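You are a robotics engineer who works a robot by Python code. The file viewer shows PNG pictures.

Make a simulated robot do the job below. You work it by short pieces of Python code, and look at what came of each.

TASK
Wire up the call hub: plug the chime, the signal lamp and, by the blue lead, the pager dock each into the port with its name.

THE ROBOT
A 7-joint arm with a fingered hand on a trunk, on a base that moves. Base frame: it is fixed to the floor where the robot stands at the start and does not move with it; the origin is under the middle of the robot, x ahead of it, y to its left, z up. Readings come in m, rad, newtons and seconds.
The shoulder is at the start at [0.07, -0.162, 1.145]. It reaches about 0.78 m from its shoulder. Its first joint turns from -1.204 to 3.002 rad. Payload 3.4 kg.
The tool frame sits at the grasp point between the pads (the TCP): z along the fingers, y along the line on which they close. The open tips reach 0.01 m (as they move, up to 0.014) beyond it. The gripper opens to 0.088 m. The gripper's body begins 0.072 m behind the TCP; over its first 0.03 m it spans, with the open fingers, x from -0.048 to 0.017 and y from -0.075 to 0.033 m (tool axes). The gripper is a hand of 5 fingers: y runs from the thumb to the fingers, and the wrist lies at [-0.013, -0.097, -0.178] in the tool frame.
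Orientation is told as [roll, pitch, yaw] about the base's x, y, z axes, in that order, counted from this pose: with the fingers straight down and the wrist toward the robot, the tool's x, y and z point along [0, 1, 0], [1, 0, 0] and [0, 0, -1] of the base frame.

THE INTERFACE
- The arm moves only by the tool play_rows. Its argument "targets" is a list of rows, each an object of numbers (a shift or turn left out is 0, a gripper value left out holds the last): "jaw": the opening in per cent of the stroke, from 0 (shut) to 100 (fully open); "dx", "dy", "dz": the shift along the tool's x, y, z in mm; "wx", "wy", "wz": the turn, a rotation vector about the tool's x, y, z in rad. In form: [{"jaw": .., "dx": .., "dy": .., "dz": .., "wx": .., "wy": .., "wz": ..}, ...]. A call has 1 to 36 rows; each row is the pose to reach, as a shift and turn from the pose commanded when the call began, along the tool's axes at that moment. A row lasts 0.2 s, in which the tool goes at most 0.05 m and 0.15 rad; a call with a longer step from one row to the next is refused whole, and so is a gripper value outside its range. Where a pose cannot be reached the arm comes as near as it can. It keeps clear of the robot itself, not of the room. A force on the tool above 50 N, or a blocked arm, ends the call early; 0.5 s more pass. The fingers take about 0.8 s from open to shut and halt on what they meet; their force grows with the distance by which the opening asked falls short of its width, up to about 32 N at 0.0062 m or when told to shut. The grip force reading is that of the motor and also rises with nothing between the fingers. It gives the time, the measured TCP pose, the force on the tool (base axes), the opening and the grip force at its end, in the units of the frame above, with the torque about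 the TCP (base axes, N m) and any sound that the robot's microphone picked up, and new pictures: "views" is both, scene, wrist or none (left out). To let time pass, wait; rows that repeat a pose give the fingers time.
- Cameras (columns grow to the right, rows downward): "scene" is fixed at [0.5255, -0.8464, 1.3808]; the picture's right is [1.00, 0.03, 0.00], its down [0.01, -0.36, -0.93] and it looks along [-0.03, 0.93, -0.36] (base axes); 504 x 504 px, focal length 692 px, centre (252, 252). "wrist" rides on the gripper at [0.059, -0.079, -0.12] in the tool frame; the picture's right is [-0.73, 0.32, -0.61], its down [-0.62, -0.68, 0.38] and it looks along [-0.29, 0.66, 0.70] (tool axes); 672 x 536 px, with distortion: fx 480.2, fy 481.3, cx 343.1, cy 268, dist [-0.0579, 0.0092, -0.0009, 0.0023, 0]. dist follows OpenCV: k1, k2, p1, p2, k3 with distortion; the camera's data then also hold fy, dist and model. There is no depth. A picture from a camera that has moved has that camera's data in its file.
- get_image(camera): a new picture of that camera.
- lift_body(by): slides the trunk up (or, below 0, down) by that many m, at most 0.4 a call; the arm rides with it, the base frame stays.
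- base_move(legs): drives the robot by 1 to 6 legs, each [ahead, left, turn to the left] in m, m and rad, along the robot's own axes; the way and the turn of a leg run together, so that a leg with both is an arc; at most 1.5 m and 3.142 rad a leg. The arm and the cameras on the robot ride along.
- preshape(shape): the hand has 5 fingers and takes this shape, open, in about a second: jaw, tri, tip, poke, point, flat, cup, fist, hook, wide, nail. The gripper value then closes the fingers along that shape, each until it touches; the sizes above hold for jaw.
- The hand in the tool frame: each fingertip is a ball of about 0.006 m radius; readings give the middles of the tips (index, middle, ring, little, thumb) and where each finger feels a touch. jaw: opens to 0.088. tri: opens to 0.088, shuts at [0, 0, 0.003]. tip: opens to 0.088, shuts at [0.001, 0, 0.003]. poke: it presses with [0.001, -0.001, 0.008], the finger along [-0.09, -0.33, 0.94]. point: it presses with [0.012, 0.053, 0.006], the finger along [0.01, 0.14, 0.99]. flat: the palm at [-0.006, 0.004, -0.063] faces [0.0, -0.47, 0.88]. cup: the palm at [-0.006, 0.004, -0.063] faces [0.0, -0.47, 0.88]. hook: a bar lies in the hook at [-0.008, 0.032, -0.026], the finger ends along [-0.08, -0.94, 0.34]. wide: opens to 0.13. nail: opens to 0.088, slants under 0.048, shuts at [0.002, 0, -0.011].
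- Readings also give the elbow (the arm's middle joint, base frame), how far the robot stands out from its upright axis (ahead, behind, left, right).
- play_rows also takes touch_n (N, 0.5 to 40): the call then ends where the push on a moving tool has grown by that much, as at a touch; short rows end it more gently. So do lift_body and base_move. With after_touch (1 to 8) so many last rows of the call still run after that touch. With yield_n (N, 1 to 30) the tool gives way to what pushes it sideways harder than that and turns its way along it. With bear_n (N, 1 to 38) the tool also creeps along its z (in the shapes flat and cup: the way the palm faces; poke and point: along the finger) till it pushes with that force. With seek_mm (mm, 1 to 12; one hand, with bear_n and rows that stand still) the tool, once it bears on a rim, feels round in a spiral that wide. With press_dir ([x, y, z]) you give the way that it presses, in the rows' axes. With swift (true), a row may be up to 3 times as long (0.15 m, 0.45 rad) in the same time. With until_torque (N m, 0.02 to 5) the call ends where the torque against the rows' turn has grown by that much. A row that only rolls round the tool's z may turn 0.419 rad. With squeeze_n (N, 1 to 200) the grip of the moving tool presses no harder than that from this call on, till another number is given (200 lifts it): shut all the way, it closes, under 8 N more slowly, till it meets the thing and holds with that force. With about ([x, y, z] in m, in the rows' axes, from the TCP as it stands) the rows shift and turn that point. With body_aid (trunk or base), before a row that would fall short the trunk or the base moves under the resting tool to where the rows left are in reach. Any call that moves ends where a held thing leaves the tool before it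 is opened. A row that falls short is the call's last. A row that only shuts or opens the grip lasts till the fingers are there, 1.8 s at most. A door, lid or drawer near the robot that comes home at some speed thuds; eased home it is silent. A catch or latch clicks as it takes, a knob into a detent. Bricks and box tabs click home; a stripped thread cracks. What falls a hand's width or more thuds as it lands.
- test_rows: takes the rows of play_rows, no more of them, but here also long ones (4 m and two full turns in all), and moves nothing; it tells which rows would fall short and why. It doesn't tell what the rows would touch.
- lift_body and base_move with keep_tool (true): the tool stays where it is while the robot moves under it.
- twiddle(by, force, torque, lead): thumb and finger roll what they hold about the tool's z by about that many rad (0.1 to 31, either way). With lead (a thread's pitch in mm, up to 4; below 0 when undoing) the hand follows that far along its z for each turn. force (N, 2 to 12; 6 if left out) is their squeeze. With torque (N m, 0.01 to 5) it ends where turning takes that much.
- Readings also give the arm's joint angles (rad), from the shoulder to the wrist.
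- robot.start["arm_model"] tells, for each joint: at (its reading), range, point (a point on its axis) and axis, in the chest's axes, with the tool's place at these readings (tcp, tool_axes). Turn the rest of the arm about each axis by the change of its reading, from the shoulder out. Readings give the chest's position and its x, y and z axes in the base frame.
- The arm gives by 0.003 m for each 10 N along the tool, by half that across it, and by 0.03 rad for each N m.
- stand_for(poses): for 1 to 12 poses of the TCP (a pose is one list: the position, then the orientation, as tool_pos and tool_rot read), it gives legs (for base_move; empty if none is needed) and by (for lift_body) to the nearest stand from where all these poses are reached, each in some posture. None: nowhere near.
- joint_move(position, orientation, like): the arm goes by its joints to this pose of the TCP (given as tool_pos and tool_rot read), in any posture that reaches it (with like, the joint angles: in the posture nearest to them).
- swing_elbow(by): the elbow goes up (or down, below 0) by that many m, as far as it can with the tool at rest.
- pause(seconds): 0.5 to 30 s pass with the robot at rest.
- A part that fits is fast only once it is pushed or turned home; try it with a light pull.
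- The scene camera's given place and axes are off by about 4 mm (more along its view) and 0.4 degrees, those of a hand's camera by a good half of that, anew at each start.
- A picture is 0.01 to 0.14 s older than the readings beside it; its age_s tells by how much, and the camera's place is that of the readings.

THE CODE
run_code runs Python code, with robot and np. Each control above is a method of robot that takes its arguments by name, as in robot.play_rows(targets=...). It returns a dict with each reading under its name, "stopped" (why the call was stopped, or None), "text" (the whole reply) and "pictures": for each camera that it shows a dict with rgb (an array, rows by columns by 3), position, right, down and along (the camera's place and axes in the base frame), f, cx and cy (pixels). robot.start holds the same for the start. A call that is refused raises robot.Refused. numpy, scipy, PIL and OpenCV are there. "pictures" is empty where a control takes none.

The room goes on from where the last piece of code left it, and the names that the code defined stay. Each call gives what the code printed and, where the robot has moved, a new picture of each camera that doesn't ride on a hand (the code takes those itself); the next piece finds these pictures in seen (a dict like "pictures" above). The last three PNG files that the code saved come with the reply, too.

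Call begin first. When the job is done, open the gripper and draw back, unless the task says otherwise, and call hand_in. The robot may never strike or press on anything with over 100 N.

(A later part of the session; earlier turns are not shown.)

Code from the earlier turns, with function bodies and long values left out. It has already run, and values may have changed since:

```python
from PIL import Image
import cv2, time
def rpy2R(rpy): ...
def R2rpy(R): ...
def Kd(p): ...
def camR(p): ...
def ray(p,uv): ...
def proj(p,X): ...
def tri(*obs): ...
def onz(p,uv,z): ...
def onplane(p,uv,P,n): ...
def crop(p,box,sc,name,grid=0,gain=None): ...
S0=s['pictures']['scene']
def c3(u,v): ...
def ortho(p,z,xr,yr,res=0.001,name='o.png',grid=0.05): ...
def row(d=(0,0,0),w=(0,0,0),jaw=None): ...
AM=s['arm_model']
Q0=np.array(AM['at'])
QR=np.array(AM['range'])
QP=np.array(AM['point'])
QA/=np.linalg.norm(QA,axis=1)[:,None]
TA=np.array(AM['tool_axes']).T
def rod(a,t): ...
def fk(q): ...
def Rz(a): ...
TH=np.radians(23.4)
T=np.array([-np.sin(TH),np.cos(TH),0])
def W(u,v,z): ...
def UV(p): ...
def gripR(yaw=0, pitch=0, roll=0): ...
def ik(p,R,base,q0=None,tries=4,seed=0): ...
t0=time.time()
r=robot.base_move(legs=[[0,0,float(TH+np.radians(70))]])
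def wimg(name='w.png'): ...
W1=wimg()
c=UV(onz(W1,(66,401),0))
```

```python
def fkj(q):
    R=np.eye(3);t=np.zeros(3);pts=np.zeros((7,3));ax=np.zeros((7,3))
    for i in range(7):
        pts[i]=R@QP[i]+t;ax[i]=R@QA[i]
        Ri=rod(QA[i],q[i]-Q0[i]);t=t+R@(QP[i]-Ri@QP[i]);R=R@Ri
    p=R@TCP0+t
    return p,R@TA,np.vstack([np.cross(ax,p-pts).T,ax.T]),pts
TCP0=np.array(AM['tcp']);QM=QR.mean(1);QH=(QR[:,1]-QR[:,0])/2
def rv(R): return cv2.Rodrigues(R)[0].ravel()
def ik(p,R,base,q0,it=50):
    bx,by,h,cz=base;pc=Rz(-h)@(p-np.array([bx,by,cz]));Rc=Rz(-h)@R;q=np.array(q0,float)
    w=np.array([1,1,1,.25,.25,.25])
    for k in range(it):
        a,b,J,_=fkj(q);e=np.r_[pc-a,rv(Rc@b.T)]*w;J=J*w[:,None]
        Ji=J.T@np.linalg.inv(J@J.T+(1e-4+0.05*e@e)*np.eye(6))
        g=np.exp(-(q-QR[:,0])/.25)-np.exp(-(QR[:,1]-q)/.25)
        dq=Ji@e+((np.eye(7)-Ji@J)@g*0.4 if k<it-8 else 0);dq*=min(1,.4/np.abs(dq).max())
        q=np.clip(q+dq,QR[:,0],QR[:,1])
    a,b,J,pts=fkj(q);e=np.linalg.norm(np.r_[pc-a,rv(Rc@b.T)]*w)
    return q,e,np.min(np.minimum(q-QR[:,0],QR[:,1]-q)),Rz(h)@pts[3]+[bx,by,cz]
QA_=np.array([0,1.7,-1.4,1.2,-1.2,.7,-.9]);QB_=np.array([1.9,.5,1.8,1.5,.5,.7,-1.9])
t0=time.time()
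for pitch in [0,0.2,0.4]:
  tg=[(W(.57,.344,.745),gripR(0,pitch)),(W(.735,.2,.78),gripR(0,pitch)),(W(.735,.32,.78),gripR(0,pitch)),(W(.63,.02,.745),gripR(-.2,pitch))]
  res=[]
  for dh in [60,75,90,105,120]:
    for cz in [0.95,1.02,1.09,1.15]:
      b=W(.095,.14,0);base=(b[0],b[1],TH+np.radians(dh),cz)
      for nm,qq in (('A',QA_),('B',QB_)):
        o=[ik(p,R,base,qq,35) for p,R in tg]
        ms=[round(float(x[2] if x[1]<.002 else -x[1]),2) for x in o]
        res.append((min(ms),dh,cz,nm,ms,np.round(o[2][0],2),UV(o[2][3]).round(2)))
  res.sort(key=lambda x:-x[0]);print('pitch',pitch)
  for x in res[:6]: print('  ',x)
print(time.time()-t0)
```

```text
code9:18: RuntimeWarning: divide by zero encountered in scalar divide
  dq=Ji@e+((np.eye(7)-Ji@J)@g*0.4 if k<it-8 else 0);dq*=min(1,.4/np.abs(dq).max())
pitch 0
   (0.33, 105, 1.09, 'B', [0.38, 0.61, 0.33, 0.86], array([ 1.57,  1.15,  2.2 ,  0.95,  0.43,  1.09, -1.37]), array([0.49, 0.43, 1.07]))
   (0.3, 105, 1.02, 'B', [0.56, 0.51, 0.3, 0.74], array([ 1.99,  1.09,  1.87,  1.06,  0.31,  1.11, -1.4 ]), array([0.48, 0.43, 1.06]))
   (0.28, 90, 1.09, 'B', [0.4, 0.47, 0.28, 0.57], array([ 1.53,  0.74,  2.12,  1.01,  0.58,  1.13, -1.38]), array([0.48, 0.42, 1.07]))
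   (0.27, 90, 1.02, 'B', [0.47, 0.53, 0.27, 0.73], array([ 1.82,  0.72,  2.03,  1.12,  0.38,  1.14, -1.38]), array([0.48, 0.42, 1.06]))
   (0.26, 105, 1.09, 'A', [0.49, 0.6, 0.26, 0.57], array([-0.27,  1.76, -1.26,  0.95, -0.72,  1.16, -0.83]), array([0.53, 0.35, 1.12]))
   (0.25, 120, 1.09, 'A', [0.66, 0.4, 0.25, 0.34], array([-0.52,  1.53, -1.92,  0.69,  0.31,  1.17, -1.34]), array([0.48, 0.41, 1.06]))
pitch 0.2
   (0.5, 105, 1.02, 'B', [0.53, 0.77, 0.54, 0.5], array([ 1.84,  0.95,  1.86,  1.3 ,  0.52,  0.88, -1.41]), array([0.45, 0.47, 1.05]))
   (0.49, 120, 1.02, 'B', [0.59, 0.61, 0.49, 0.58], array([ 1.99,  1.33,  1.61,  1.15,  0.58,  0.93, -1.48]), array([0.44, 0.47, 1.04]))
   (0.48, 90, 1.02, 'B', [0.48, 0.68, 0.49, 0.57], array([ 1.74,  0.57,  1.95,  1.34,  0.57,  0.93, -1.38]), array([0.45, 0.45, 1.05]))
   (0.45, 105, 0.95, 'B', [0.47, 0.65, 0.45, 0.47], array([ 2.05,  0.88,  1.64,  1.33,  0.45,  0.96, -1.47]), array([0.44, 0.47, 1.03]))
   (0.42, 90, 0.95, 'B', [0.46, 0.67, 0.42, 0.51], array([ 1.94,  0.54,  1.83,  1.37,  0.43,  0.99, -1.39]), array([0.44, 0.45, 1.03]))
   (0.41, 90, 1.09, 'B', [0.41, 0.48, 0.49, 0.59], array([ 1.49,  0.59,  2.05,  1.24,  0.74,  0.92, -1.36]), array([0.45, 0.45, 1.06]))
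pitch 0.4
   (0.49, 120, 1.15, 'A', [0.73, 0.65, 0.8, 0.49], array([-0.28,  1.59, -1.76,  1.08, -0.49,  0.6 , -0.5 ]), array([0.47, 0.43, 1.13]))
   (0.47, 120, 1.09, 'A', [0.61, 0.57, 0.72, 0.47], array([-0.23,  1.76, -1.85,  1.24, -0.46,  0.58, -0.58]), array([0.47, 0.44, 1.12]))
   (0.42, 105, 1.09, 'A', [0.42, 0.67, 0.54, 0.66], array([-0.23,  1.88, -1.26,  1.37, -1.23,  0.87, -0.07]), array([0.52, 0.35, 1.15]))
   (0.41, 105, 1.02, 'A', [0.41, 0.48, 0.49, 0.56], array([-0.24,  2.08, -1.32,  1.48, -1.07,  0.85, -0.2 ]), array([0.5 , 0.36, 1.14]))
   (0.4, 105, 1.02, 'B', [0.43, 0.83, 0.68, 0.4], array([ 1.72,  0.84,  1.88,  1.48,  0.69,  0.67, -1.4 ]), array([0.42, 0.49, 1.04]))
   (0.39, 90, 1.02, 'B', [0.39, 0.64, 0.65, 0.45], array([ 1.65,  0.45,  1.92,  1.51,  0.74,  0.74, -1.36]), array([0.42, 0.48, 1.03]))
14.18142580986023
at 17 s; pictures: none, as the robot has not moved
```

```python
ST={}
def upd(r):
    ST.update({k:v for k,v in r.items() if k!='pictures'});return r
def brief(r,ks=('t','stopped','contact_force','mean force','moment','opening','grip_force')):
    print('uvz',UV(r['tool_pos']),{k:r[k] for k in ks if k in r})
def goto_base(u,v,hrel):
    x,y,h=ST['robot x, y, heading'];d=Rz(-h)@(W(u,v,0)-[x,y,0]);dh=TH+np.radians(hrel)-h
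    legs=[]
    if abs(dh)>.01: legs.append([0,0,float(dh)]);d=Rz(-dh)@d
    if np.hypot(d[0],d[1])>.003: legs.append([float(d[0]),float(d[1]),0])
    r=upd(robot.base_move(legs=legs));x,y,h=r['robot x, y, heading'];print('base',UV([x,y,0]),np.degrees(h-TH),r['stopped'],r['stands out']);return r
upd(r)
r=goto_base(.09,.13,100);print(r['text'])
W1=wimg()
```

```text
base [0.0882 0.1318 0.    ] 100.30158796874473 None [0.267, 0.261, 0.267, 0.261]
t: 20.1
tool_pos: [-0.2369, 0.2144, 1.111]
tool_rot: [0.0, 0.001, 2.159]
contact_force: [-0.6, 0.6, -0.1]
moment: [0.01, 0.02, -0.03]
opening: 0.0869
grip_force: 0.1
shape: tri
fingertips: [[0.007, 0.0479, 0.003], [-0.0064, 0.05, 0.0031], [-0.0216, -0.0056, -0.0468], [-0.0307, -0.0067, -0.0519], [0.0001, -0.0501, 0.0012]]
joint angles: [2.669, -0.312, -1.431, 1.948, -1.171, 1.41, -0.883]
elbow: [-0.0468, 0.3438, 1.4007]
trunk travel left (down, up): [-0.632, 0.308]
robot x, y, heading: [0.0286, 0.156, 2.159]
stands out: [0.267, 0.261, 0.267, 0.261]
chest position: [0.0306, 0.1566, 1.1451]
chest axes: [[-0.5551, 0.8318, -0.0006], [-0.8318, -0.5551, 0.0007], [0.0002, 0.0008, 1.0]]
at 20 s; pictures: scene, w.png
```

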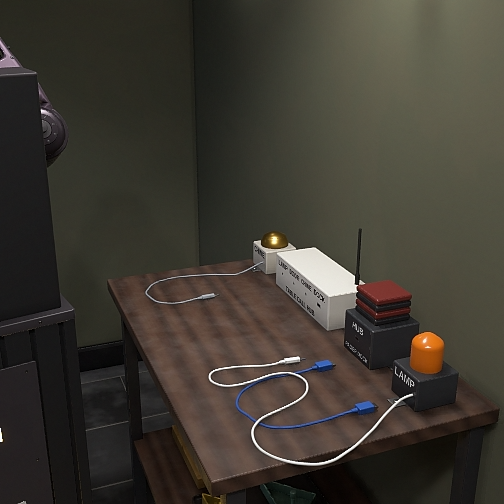

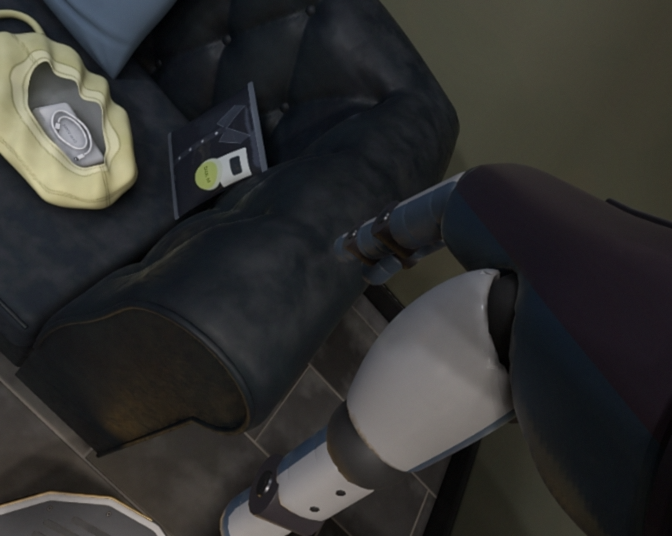

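```python
def curbase():
    c=ST['chest position'];a=ST['chest axes'][0];return (c[0],c[1],np.arctan2(a[1],a[0]),c[2])
def jm(p,R,like=None):
    kw=dict(position=[float(x) for x in p],orientation=[float(x) for x in R2rpy(R)])
    if like is not None: kw['like']=[float(x) for x in like]
    return upd(robot.joint_move(**kw))
QB=np.array([1.84,0.95,1.86,1.3,0.52,0.88,-1.41])
p=W(.55,.25,1.05);R=gripR(0,0.2)
for qq in (QB,QA_,np.array(ST['joint angles'])):
    q,e,m,el=ik(p,R,curbase(),qq);print(q,e,m,UV(el))
# joint-space path preview
q,e,m,el=ik(p,R,curbase(),QB);qc=np.array(ST['joint angles']);b=curbase()
for a in np.linspace(0,1,9):
    pp,RR,pts=fk(qc+(q-qc)*a);print(UV(Rz(b[2])@pp+[b[0],b[1],b[3]]),UV(Rz(b[2])@pts[3]+[b[0],b[1],b[3]]))
```

```text
[ 2.1659  0.2546  1.4688  2.2498  0.539   0.6929 -1.8257] 1.8041124150158794e-16 0.2634828776154854 [0.2972 0.4845 1.311 ]
[ 0.3986  2.5656 -1.1917  2.2579 -1.1833  1.3765 -0.1005] 0.045760333920945286 0.0 [0.4393 0.1797 1.3747]
[ 2.0392  0.2702  1.419   2.2497  0.7108  0.7761 -1.9973] 1.3877787807814457e-16 0.2635454373351833 [0.2985 0.502  1.2799]
[-0.1319  0.2911  1.1116] [0.0943 0.332  1.401 ]
[-0.097   0.1555  1.1593] [0.1155 0.3479 1.4049]
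[-0.0115  0.0571  1.2329] [0.14   0.3662 1.4063]
[0.1129 0.0107 1.3006] [0.1672 0.3866 1.4034]
[0.2544 0.0158 1.3351] [0.1957 0.4083 1.3953]
[0.3874 0.0595 1.3214] [0.2242 0.4301 1.3814]
[0.4893 0.1237 1.2595] [0.2513 0.4508 1.362 ]
[0.5452 0.1912 1.1625] [0.2759 0.4692 1.338 ]
[0.55 0.25 1.05] [0.2972 0.4845 1.311 ]
at 20 s; pictures: none, as the robot has not moved
```

```python
q=np.array(ST['joint angles'])
wps=[(W(0.0,.52,1.1),rpy2R([0,0,1.9])),(W(.2,.65,1.1),rpy2R([0,0,1.3])),(W(.45,.58,1.05),rpy2R([0,0,0.3])),(W(.55,.4,1.0),rpy2R([0,0,-.5])),(W(.58,.28,.98),gripR(0,.2))]
qs=[]
for p,R in wps:
    q,e,m,el=ik(p,R,curbase(),q,80);qs.append(q);print(q,round(e,4),round(m,2),UV(el))
```

```text
[ 2.6082  0.1722 -2.0902  2.127  -1.3854  1.1476 -1.1471] 0.0 0.27 [0.2345 0.401  1.4036]
[ 2.5511  0.5629 -2.4332  1.9334 -1.5092  1.3532 -1.2188] 0.0 0.06 [0.3531 0.4224 1.3583]
[ 2.9671  1.0646 -2.5656  2.0193 -1.5391  1.4137 -0.8297] 0.2721 0.0 [0.4858 0.3276 1.3019]
[-0.0333  2.4541 -0.7936  2.0678 -1.2218  1.1983 -0.4858] 0.0 0.11 [0.4401 0.2945 1.3702]
[ 0.0593  2.4782 -1.2159  2.1231 -1.1557  1.0567 -0.0663] 0.0 0.09 [0.4452 0.2638 1.3723]
at 20 s; pictures: none, as the robot has not moved
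```

```python
try:
    r=jm(W(.2,.58,1.15),rpy2R([0,0,1.5]),like=qs[1]);print(r['joint angles'],UV(r['elbow']));brief(r)
    r=jm(W(.55,.3,1.05),gripR(0,.2),like=[2.1,.3,1.5,2.2,.54,.7,-1.8]);print(r['text'])
except robot.Refused as e: print('refused',e)
W1=wimg()
```

```text
[2.773, 0.698, -2.346, 2.149, -1.426, 1.417, -1.365] [0.3964 0.3697 1.3705]
uvz [0.2024 0.5799 1.149 ] {'t': 22.4, 'stopped': None, 'contact_force': [0.1, -0.5, 0.3], 'moment': [0.02, 0.03, -0.04], 'opening': 0.0869, 'grip_force': 0.0}
refused it found no way there; nothing moved
at 22 s; pictures: scene, w.png
```

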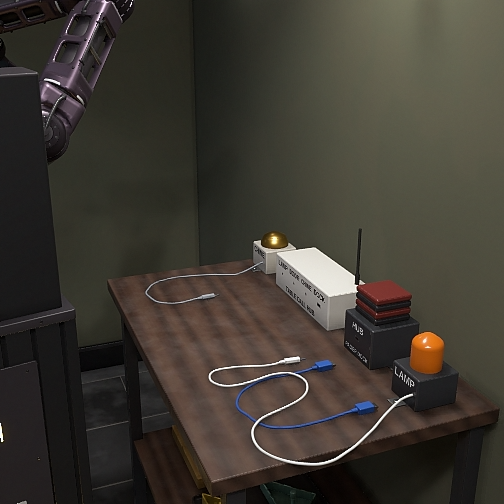

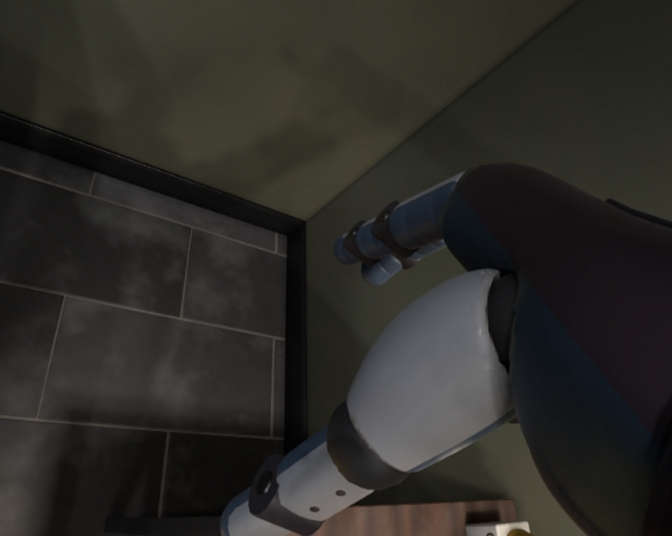

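```python
def fkw(q,b=None):
    b=b or curbase();pp,RR,pts=fk(q);o=np.array([b[0],b[1],b[3]]);M=Rz(b[2])
    return M@pp+o,M@RR,pts@M.T+o
qc=np.array(ST['joint angles'])
qg=ik(W(.6,.28,.98),gripR(0,.2),curbase(),QB)[0];print(qg)
keys=[qc,np.array([1.9,.8,-1.2,1.3,-.7,.9,-1.4]),np.array([1.3,.8,0.3,1.3,0,.5,-1.5]),qg]
path=[]
for a,b in zip(keys[:-1],keys[1:]):
    for t in [.25,.5,.75,1]:
        q=a+(b-a)*t;pp,RR,pts=fkw(q);path.append(q);print(q.round(2),UV(pp).round(2),UV(pts[3]).round(2),UV(pts[5]).round(2))
```

```text
[ 2.0766  0.4366  1.7071  2.0445  0.5663  0.6426 -1.6303]
[ 2.55  0.72 -2.06  1.94 -1.24  1.29 -1.37] [0.11 0.59 1.18] [0.39 0.41 1.34] [0.16 0.52 1.36]
[ 2.34  0.75 -1.77  1.72 -1.06  1.16 -1.38] [0.04 0.6  1.24] [0.39 0.44 1.31] [0.17 0.56 1.39]
[ 2.12  0.77 -1.49  1.51 -0.88  1.03 -1.39] [0.03 0.63 1.32] [0.39 0.47 1.27] [0.21 0.6  1.4 ]
[ 1.9  0.8 -1.2  1.3 -0.7  0.9 -1.4] [0.08 0.69 1.4 ] [0.4  0.48 1.23] [0.28 0.65 1.39]
[ 1.75  0.8  -0.82  1.3  -0.52  0.8  -1.42] [0.14 0.65 1.5 ] [0.4  0.49 1.21] [0.32 0.64 1.4 ]
[ 1.6   0.8  -0.45  1.3  -0.35  0.7  -1.45] [0.26 0.61 1.57] [0.41 0.49 1.18] [0.38 0.62 1.4 ]
[ 1.45  0.8  -0.07  1.3  -0.18  0.6  -1.48] [0.41 0.58 1.58] [0.41 0.48 1.15] [0.45 0.6  1.38]
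[ 1.3  0.8  0.3  1.3  0.   0.5 -1.5] [0.57 0.55 1.53] [0.42 0.48 1.12] [0.53 0.57 1.34]
[ 1.49  0.71  0.65  1.49  0.14  0.54 -1.53] [0.65 0.34 1.49] [0.41 0.49 1.15] [0.56 0.47 1.36]
[ 1.69  0.62  1.    1.67  0.28  0.57 -1.57] [0.71 0.22 1.33] [0.39 0.5  1.19] [0.59 0.39 1.31]
[ 1.88  0.53  1.36  1.86  0.42  0.61 -1.6 ] [0.69 0.21 1.14] [0.37 0.5  1.23] [0.59 0.36 1.23]
[ 2.08  0.44  1.71  2.04  0.57  0.64 -1.63] [0.6  0.28 0.98] [0.35 0.49 1.27] [0.55 0.38 1.15]
at 22 s; pictures: none, as the robot has not moved
```

```python
keys=[qc,np.array([1.6,.6,-1.3,1.4,-.7,.7,-1.4]),np.array([0.8,.6,0.0,1.3,0,.2,-1.5]),np.array([1.2,.45,1.0,1.6,0.3,.4,-1.55]),qg]
path=[]
for a,b in zip(keys[:-1],keys[1:]):
    for t in [1/3,2/3,1]:
        q=a+(b-a)*t;pp,RR,pts=fkw(q);path.append(q);print(q.round(2),UV(pp).round(2),UV(pts[3]).round(2),UV(pts[5]).round(2))
```

```text
[ 2.38  0.67 -2.    1.9  -1.18  1.18 -1.38] [0.06 0.59 1.14] [0.37 0.44 1.33] [0.13 0.55 1.32]
[ 1.99  0.63 -1.65  1.65 -0.94  0.94 -1.39] [-0.05  0.6   1.18] [0.35 0.5  1.25] [0.12 0.61 1.3 ]
[ 1.6  0.6 -1.3  1.4 -0.7  0.7 -1.4] [-0.06  0.69  1.23] [0.34 0.52 1.16] [0.15 0.69 1.23]
[ 1.33  0.6  -0.87  1.37 -0.47  0.53 -1.43] [0.03 0.74 1.32] [0.34 0.52 1.1 ] [0.2  0.7  1.22]
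[ 1.07  0.6  -0.43  1.33 -0.23  0.37 -1.47] [0.19 0.81 1.33] [0.36 0.5  1.04] [0.28 0.71 1.17]
[ 0.8  0.6  0.   1.3  0.   0.2 -1.5] [0.4  0.84 1.24] [0.37 0.46 0.99] [0.39 0.69 1.11]
[ 0.93  0.55  0.33  1.4   0.1   0.27 -1.52] [0.51 0.73 1.37] [0.36 0.48 1.01] [0.44 0.65 1.19]
[ 1.07  0.5   0.67  1.5   0.2   0.33 -1.53] [0.62 0.59 1.4 ] [0.35 0.5  1.04] [0.5  0.59 1.23]
[ 1.2   0.45  1.    1.6   0.3   0.4  -1.55] [0.71 0.45 1.33] [0.34 0.51 1.06] [0.55 0.53 1.22]
[ 1.49  0.45  1.24  1.75  0.39  0.48 -1.58] [0.72 0.31 1.24] [0.34 0.52 1.13] [0.58 0.45 1.23]
[ 1.78  0.44  1.47  1.9   0.48  0.56 -1.6 ] [0.69 0.25 1.1 ] [0.35 0.51 1.2 ] [0.58 0.39 1.2 ]
[ 2.08  0.44  1.71  2.04  0.57  0.64 -1.63] [0.6  0.28 0.98] [0.35 0.49 1.27] [0.55 0.38 1.15]
at 22 s; pictures: none, as the robot has not moved
```

```python
for q in path[1:]:
    pp,RR,_=fkw(q)
    try:
        r=jm(pp,RR,like=q);print(np.array(r['joint angles']),r['stopped'])
        if r['stopped'] or np.abs(np.array(r['joint angles'])-q).max()>.7: break
    except robot.Refused as e: print('refused',e);break
print(r['text'])
W1=wimg()
```

```text
[ 1.997  0.632 -1.653  1.644 -0.932  0.941 -1.393] None
[ 1.805  0.62  -1.662  1.401 -0.248  0.604 -1.707] None
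[ 1.698  0.717 -1.527  1.368  0.534  0.548 -2.129] None
t: 28.2
tool_pos: [-0.2703, 0.6934, 1.3193]
tool_rot: [2.894, 0.539, 3.127]
contact_force: [-0.5, -1.1, -0.5]
moment: [0.01, 0.01, -0.03]
opening: 0.0869
grip_force: 0.0
shape: tri
fingertips: [[0.007, 0.0479, 0.003], [-0.0064, 0.05, 0.0031], [-0.0216, -0.0056, -0.0468], [-0.0307, -0.0067, -0.0519], [0.0001, -0.0501, 0.0012]]
joint angles: [1.698, 0.717, -1.527, 1.368, 0.534, 0.548, -2.129]
elbow: [0.1394, 0.6127, 1.1806]
trunk travel left (down, up): [-0.632, 0.308]
robot x, y, heading: [0.0286, 0.1561, 2.159]
stands out: [0.653, 0.261, 0.261, 0.41]
chest position: [0.0302, 0.1574, 1.1459]
chest axes: [[-0.5551, 0.8318, -0.0011], [-0.8318, -0.5551, 0.0016], [0.0007, 0.0017, 1.0]]
at 28 s; pictures: scene, w.png
```

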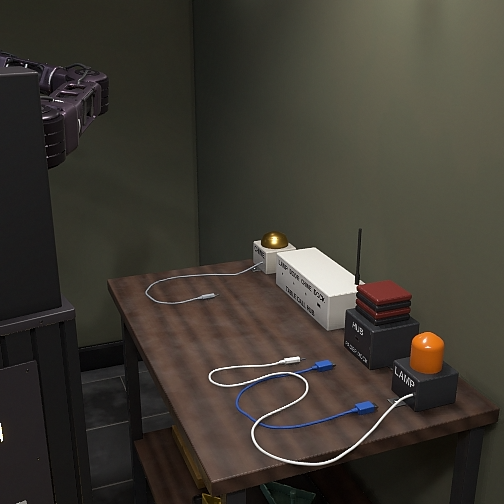

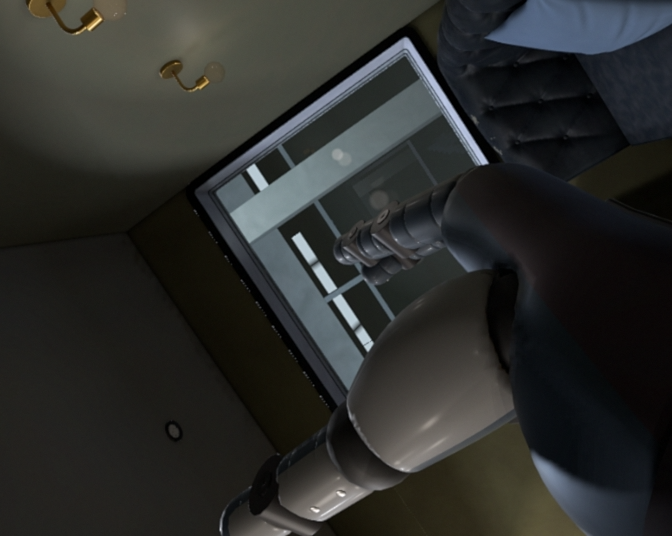

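```python
for q in path[5:]:
    pp,RR,_=fkw(q)
    try:
        r=jm(pp,RR,like=q);print(np.array(r['joint angles']),q.round(2),r['stopped'],UV(r['elbow']))
        if r['stopped']: break
    except robot.Refused as e: print('refused',e);break
print(r['text'])
W1=wimg()
```

```text
[ 1.005  0.974 -0.77   1.304  1.487  0.56  -2.47 ] [ 0.8  0.6  0.   1.3  0.   0.2 -1.5] None [0.4443 0.4426 1.0634]
[ 0.941  0.543  0.34   1.398  0.058  0.262 -1.485] [ 0.93  0.55  0.33  1.4   0.1   0.27 -1.52] None [0.3642 0.4799 1.0195]
[ 1.079  0.485  0.681  1.506  0.117  0.321 -1.466] [ 1.07  0.5   0.67  1.5   0.2   0.33 -1.53] None [0.3486 0.4961 1.0452]
[ 1.22   0.442  1.007  1.599  0.234  0.394 -1.497] [ 1.2   0.45  1.    1.6   0.3   0.4  -1.55] None [0.3419 0.5082 1.0714]
[ 1.536  0.442  1.225  1.737  0.319  0.48  -1.539] [ 1.49  0.45  1.24  1.75  0.39  0.48 -1.58] None [0.3441 0.5202 1.1414]
[ 1.808  0.442  1.482  1.89   0.415  0.552 -1.55 ] [ 1.78  0.44  1.47  1.9   0.48  0.56 -1.6 ] None [0.345  0.5099 1.2068]
[ 2.08   0.44   1.717  2.044  0.553  0.628 -1.609] [ 2.08  0.44  1.71  2.04  0.57  0.64 -1.63] None [0.3479 0.4893 1.2684]
t: 39.1
tool_pos: [0.4413, 0.4968, 0.9757]
tool_rot: [0.203, 0.0, -1.162]
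contact_force: [0.5, 0.6, 0.6]
moment: [0.01, 0.01, -0.02]
opening: 0.0869
grip_force: 0.0
shape: tri
fingertips: [[0.007, 0.0479, 0.003], [-0.0064, 0.05, 0.0031], [-0.0216, -0.0056, -0.0468], [-0.0307, -0.0067, -0.0519], [0.0001, -0.0501, 0.0012]]
joint angles: [2.08, 0.44, 1.717, 2.044, 0.553, 0.628, -1.609]
elbow: [0.125, 0.5872, 1.2684]
trunk travel left (down, up): [-0.628, 0.312]
robot x, y, heading: [0.0286, 0.1561, 2.159]
stands out: [0.383, 0.261, 0.261, 0.599]
chest position: [0.0319, 0.1573, 1.1444]
chest axes: [[-0.5552, 0.8317, -0.0003], [-0.8317, -0.5552, 0.0022], [0.0017, 0.0015, 1.0]]
at 39 s; pictures: scene, w.png
```

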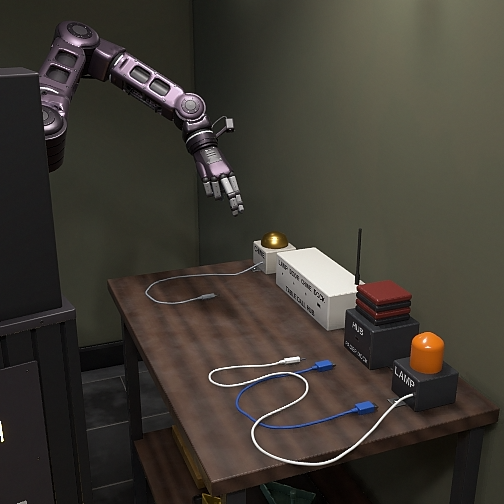

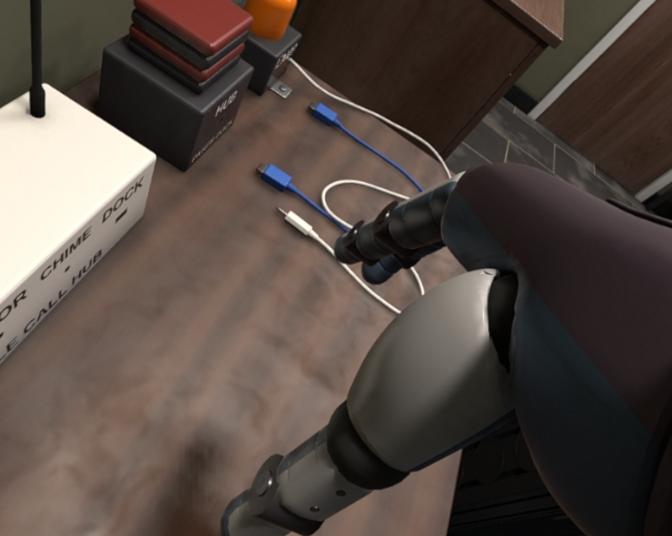

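```python
def pose(): return np.array(ST['tool_pos']),rpy2R(ST['tool_rot'])
def mkrows(p,R,step=.03,astep=.1,jaw=None,hold=0):
    p0,Ra=pose();d=Ra.T@(np.array(p)-p0);w=rv(Ra.T@R)
    n=int(max(1,np.ceil(np.linalg.norm(d)/step),np.ceil(np.linalg.norm(w)/astep)))
    n=min(n,36-hold)
    return [row(d*1000*(i+1)/n,w*(i+1)/n,jaw) for i in range(n)]+[row(d*1000,w,jaw)]*hold
def move(p,R=None,step=.03,astep=.1,jaw=None,hold=0,fine=False,quiet=False,test=True,**kw):
    if R is None: R=pose()[1]
    rows=mkrows(p,R,step,astep,jaw,hold)
    r=upd(robot.play_rows(targets=rows,**kw))
    if fine and not r['stopped']:
        p1,R1=pose()
        if np.linalg.norm(p1-p)>.0005 or np.linalg.norm(rv(R1.T@R))>.006:
            r=upd(robot.play_rows(targets=mkrows(p,R,jaw=jaw,hold=1),**kw))
    p1,R1=pose()
    if not quiet: print('at',UV(p1),'err mm',(UV(p1-p)*1000).round(1),'ang',rv(R1@R.T).round(3),'q',r['joint angles'],'F',r.get('mean force',r['contact_force']),'stop',r['stopped'])
    return r
def test(p,R):
    o=robot.test_rows(targets=mkrows(p,R));print(o['text'])
r=upd(robot.lift_body(by=-0.09,keep_tool=True));print(r['text'])
V=[]
move(W(.56,.34,.88),gripR(0,.2));V.append(wimg('w1.png'))
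test(W(.58,.26,.86),gripR(.7,.3))
```

```text
t: 41.1
tool_pos: [0.4403, 0.4956, 0.9765]
tool_rot: [0.198, 0.002, -1.161]
contact_force: [0.2, -0.9, 0.0]
moment: [0.0, 0.0, 0.02]
opening: 0.0869
grip_force: 0.1
shape: tri
fingertips: [[0.007, 0.0479, 0.003], [-0.0064, 0.05, 0.0031], [-0.0216, -0.0056, -0.0468], [-0.0307, -0.0067, -0.0519], [0.0001, -0.0501, 0.0012]]
joint angles: [2.187, 0.33, 1.468, 1.979, 0.431, 0.859, -1.686]
elbow: [0.103, 0.5634, 1.2167]
trunk travel left (down, up): [-0.538, 0.402]
robot x, y, heading: [0.0286, 0.1561, 2.159]
stands out: [0.377, 0.261, 0.261, 0.599]
chest position: [0.0319, 0.1563, 1.0524]
chest axes: [[-0.5552, 0.8317, -0.0002], [-0.8317, -0.5552, 0.0021], [0.0017, 0.0013, 1.0]]
at [0.5599 0.3389 0.8778] err mm [-0.1 -1.1 -2.2] ang [-0.002  0.     0.001] q [1.984, 0.243, 1.806, 2.063, 0.597, 0.77, -1.491] F [0.7, -0.2, 0.5] stop None
every row is in reach
fingertips at the last pose, as now bent (base frame): [[0.477, 0.456, 0.86], [0.472, 0.443, 0.856], [0.41, 0.443, 0.899], [0.404, 0.433, 0.901], [0.386, 0.493, 0.86]]
at 43 s; pictures: scene, w1.png
```

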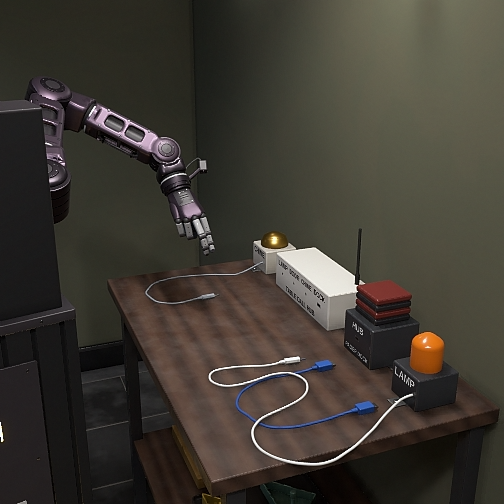

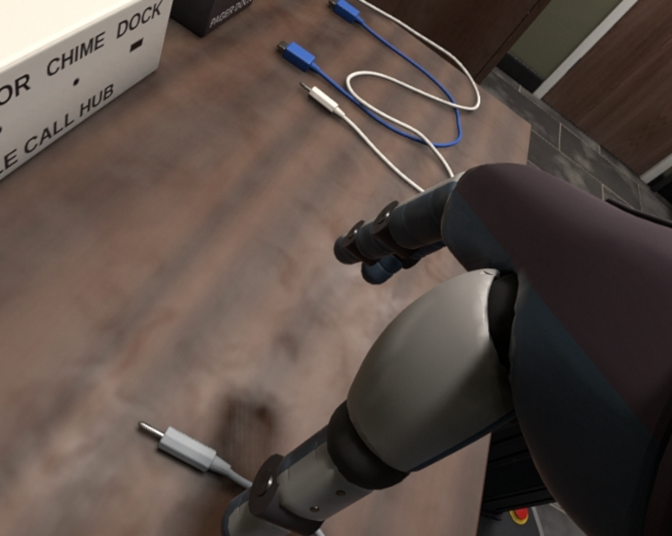

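```python
move(W(.60,.26,.82),gripR(.8,.3),hold=1);V.append(wimg('w1.png'))
move(W(.66,.27,.80),gripR(.4,.2),hold=1);V.append(wimg('w2.png'))
move(W(.66,.17,.80),gripR(.5,.2),hold=1);V.append(wimg('w3.png'))
```

```text
at [0.6015 0.2621 0.8222] err mm [1.5 2.1 2.2] ang [-0.002  0.001 -0.001] q [2.63, 0.738, 1.744, 2.402, 0.188, -0.578, -2.033] F [-0.5, -0.1, -0.3] stop None
at [0.6611 0.2688 0.7999] err mm [ 1.1 -1.2 -0.1] ang [-0.001 -0.002 -0.002] q [2.154, 0.738, 1.908, 1.958, 0.543, 0.113, -1.888] F [-0.5, 0.1, 0.3] stop None
at [0.6607 0.1667 0.8012] err mm [ 0.7 -3.3  1.2] ang [ 0.003 -0.001 -0.001] q [2.719, 0.942, 1.491, 2.068, 0.337, -0.241, -2.121] F [0.6, 0.3, -0.1] stop None
at 49 s; pictures: scene, w1.png, w2.png, w3.png
```

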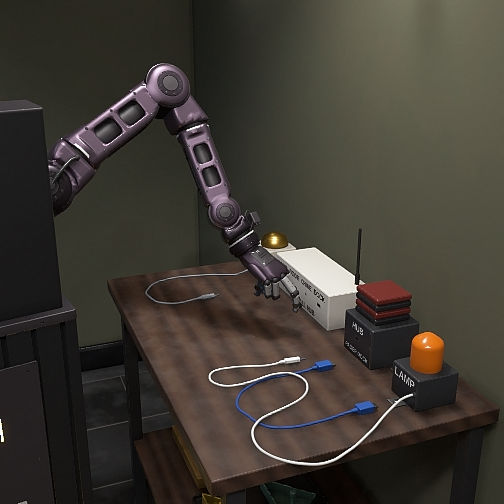

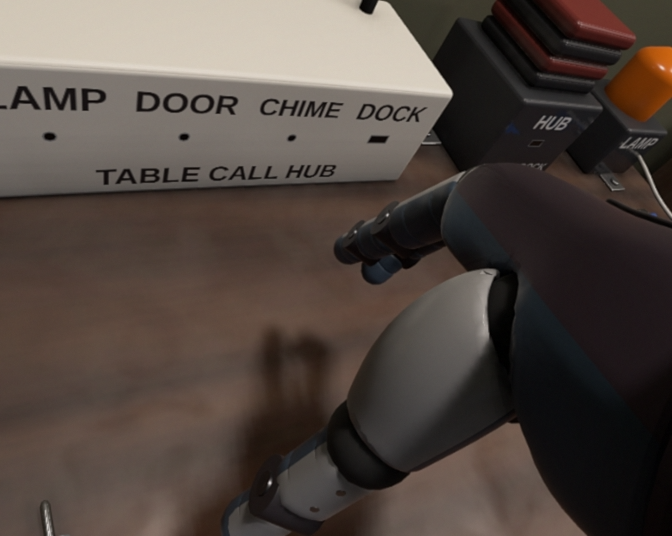

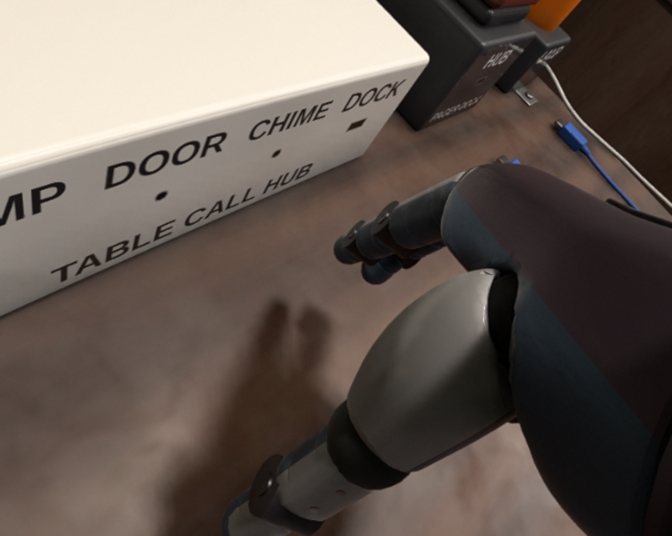

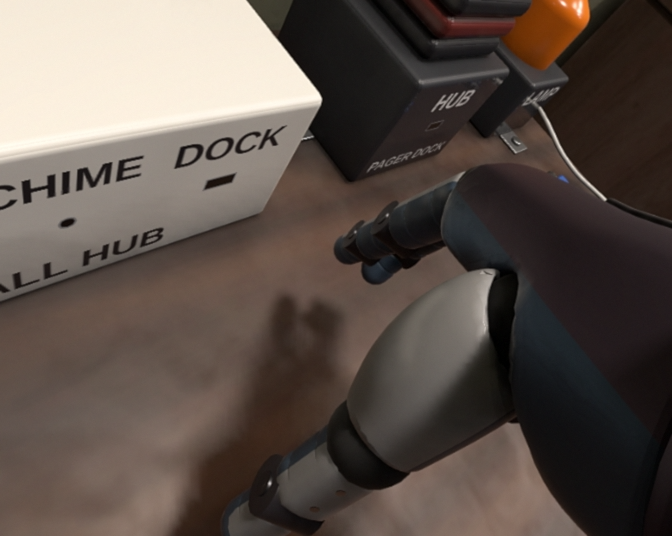

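```python
move(W(.66,.10,.83),gripR(.3,.2),hold=1);V.append(wimg('w1.png'))
move(W(.66,.03,.80),gripR(.4,.25),hold=1);V.append(wimg('w2.png'))
move(W(.64,-.03,.80),gripR(.0,.2),hold=1);V.append(wimg('w3.png'))
```

```text
at [0.661  0.1029 0.8277] err mm [ 1.   2.9 -2.3] ang [ 0.     0.001 -0.002] q [2.836, 0.944, 1.251, 2.014, 0.305, -0.084, -2.047] F [0.7, 0.4, 0.9] stop None
at [0.6584 0.0322 0.7998] err mm [-1.6  2.2 -0.2] ang [0.001 0.004 0.003] q [2.979, 1.157, 0.909, 1.972, -0.609, -0.424, -1.223] F [-0.2, -0.1, -0.4] stop None
at [ 0.6389 -0.0309  0.8018] err mm [-1.1 -0.9  1.8] ang [ 0.001 -0.004 -0.004] q [2.976, 1.269, 0.768, 1.827, -1.445, -0.279, -0.072] F [-0.3, -0.4, -0.2] stop None
at 53 s; pictures: scene, w1.png, w2.png, w3.png
```

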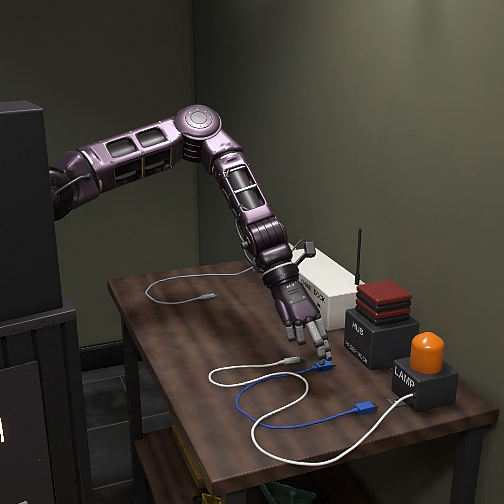

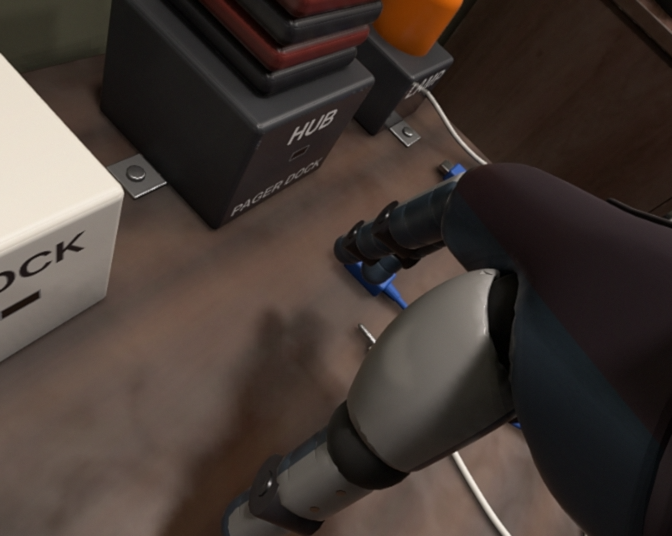

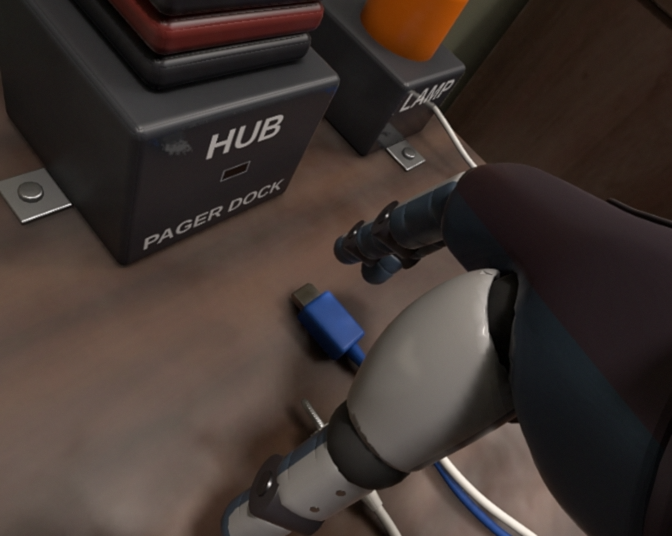

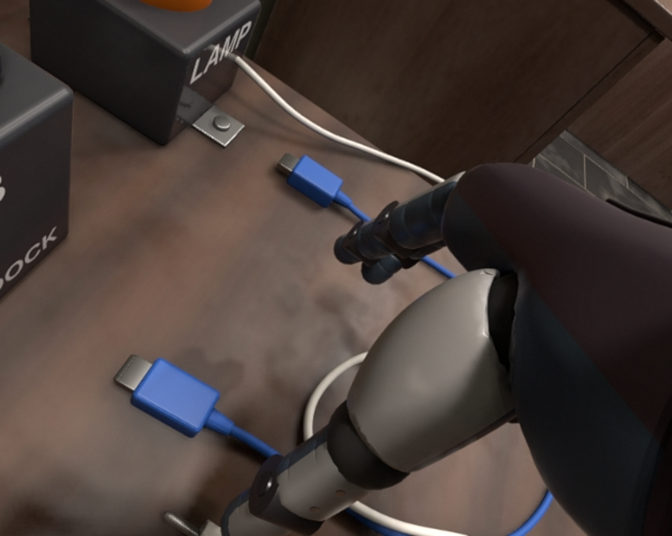

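```python
def tile(items,sz=40,sc=10,cols=3,name='t.png',gain=.7,grid=10):
    ims=[np.array(crop(p,(int(u)-sz//2,int(v)-sz//2,int(u)+sz//2,int(v)+sz//2),sc,None,grid,gain)) for p,(u,v) in items]
    while len(ims)%cols: ims.append(np.zeros_like(ims[0]))
    Image.fromarray(np.vstack([np.hstack(ims[i:i+cols]) for i in range(0,len(ims),cols)])).save(name)
tile([(V[3],(220,182)),(V[5],(234,171)),(V[4],(299,154)),(V[5],(305,296)),(V[6],(133,372)),(V[6],(287,164))],sz=50,sc=8)
crop(V[6],(100,330,260,460),7,'t2.png',10,.8)
crop(V[0],(125,405,265,505),8,'t3.png',10,.8)
```

```text
at 53 s; pictures: t.png, t2.png, t3.png
```

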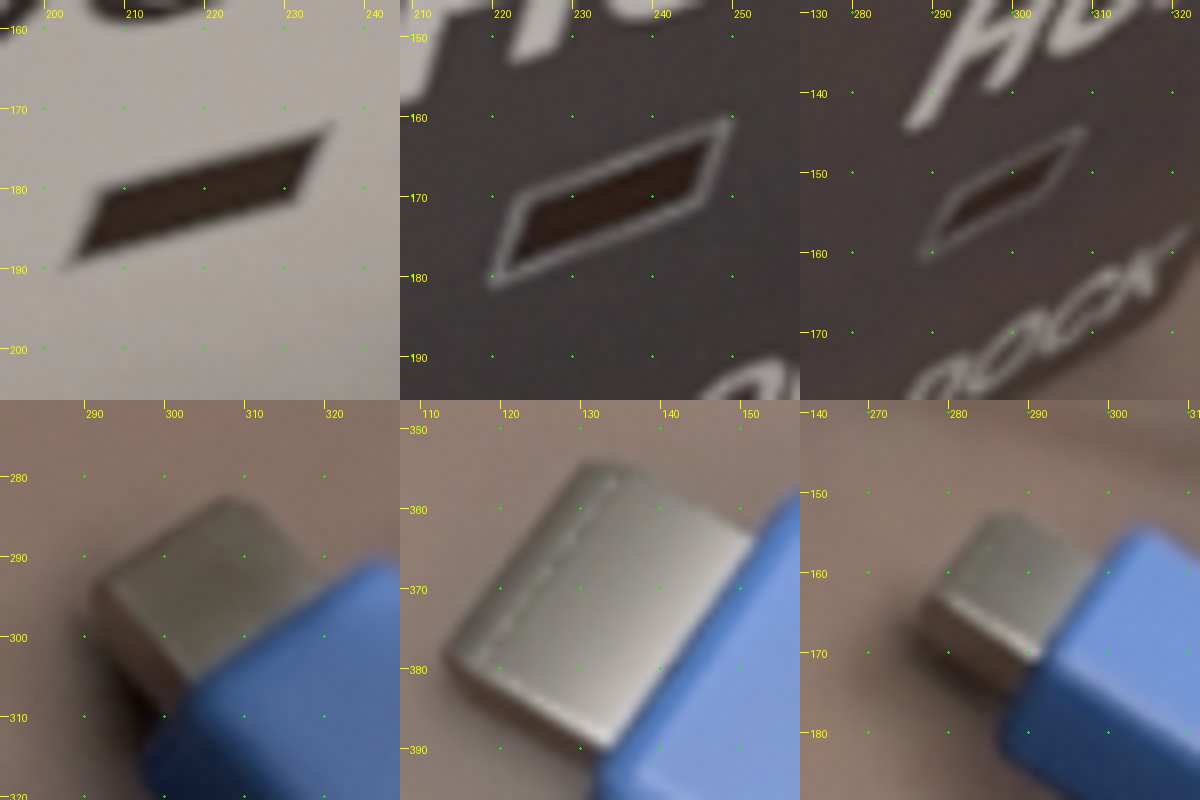

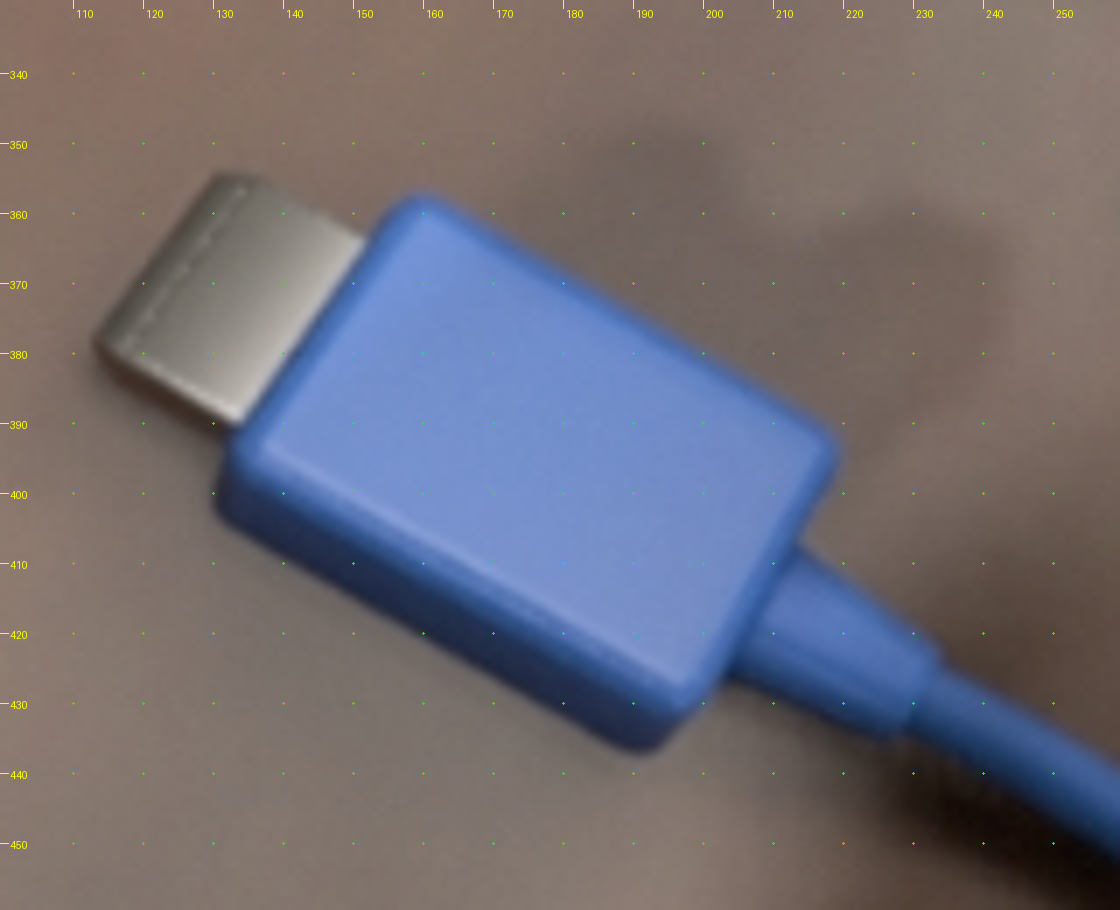

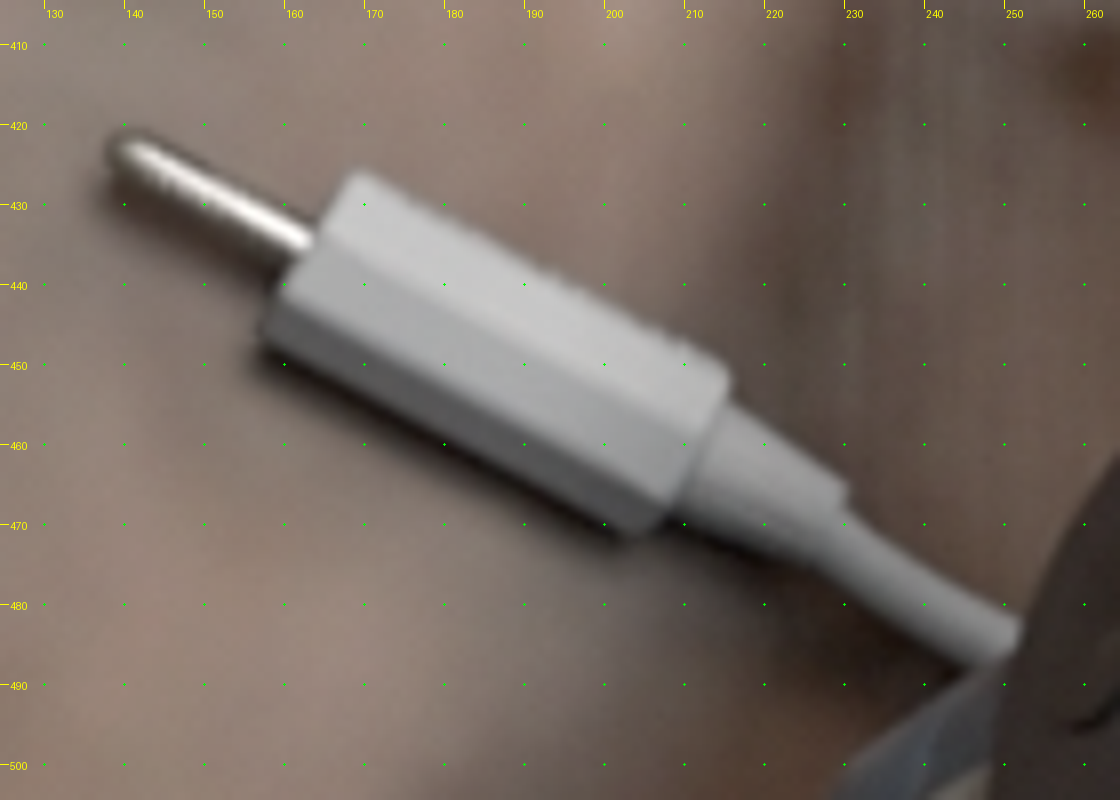

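```python
move(W(.64,.10,.86),gripR(.3,.2),quiet=True)
for p,R in [(W(.62,.2,.84),gripR(.3,.6)),(W(.64,.25,.83),gripR(.2,.3,.4)),(W(.66,.27,.82),gripR(.1,.3,-.3)),(W(.62,.33,.80),gripR(.7,.15)),(W(.67,.34,.80),gripR(.1,.3)),(W(.60,.38,.84),gripR(.5,.4,-.2))]:
    o=robot.test_rows(targets=mkrows(p,R))
    if 'every row is in reach' not in o['text']: print(o['text']);continue
    move(p,R,hold=2);V.append(wimg(None))
Image.fromarray(np.vstack([np.hstack([v['rgb'] for v in V[i:i+2]]) for i in range(7,len(V)-1,2)])).save('t.png')
```

```text
at [0.616  0.1988 0.841 ] err mm [-4.  -1.2  1. ] ang [-0.001 -0.006 -0.002] q [1.902, 0.691, 1.861, 2.433, -0.288, -0.649, -0.668] F [-0.05, 0.37, -0.11] stop None
at [0.6425 0.2505 0.8284] err mm [ 2.5  0.5 -1.6] ang [-0.004 -0.001  0.005] q [2.543, 0.77, 1.552, 2.087, -1.648, -0.34, 0.314] F [-0.29, 0.48, -0.05] stop None
at [0.6585 0.2713 0.8201] err mm [-1.5  1.3  0.1] ang [ 0.002  0.001 -0.003] q [1.41, 0.449, 1.861, 1.812, -2.232, -0.712, 1.457] F [-0.19, -0.04, -0.06] stop None
at [0.621  0.3286 0.7991] err mm [ 1.  -1.4 -0.9] ang [0.003 0.004 0.001] q [2.244, 0.62, 2.032, 2.098, -2.162, 0.086, 0.613] F [-0.1, 0.09, 0.0] stop None
at [0.6701 0.3406 0.801 ] err mm [0.1 0.6 1. ] ang [-0.003 -0.001 -0.004] q [1.557, 0.496, 1.885, 1.696, -2.117, -0.763, 1.457] F [0.18, -0.24, 0.2] stop None
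at [0.5983 0.3795 0.8402] err mm [-1.7 -0.5  0.2] ang [ 0.001 -0.006  0.006] q [1.707, 0.115, 1.969, 2.131, -2.014, -0.265, 1.141] F [-0.51, 0.32, -0.08] stop None
at 67 s; pictures: scene, t.png
```

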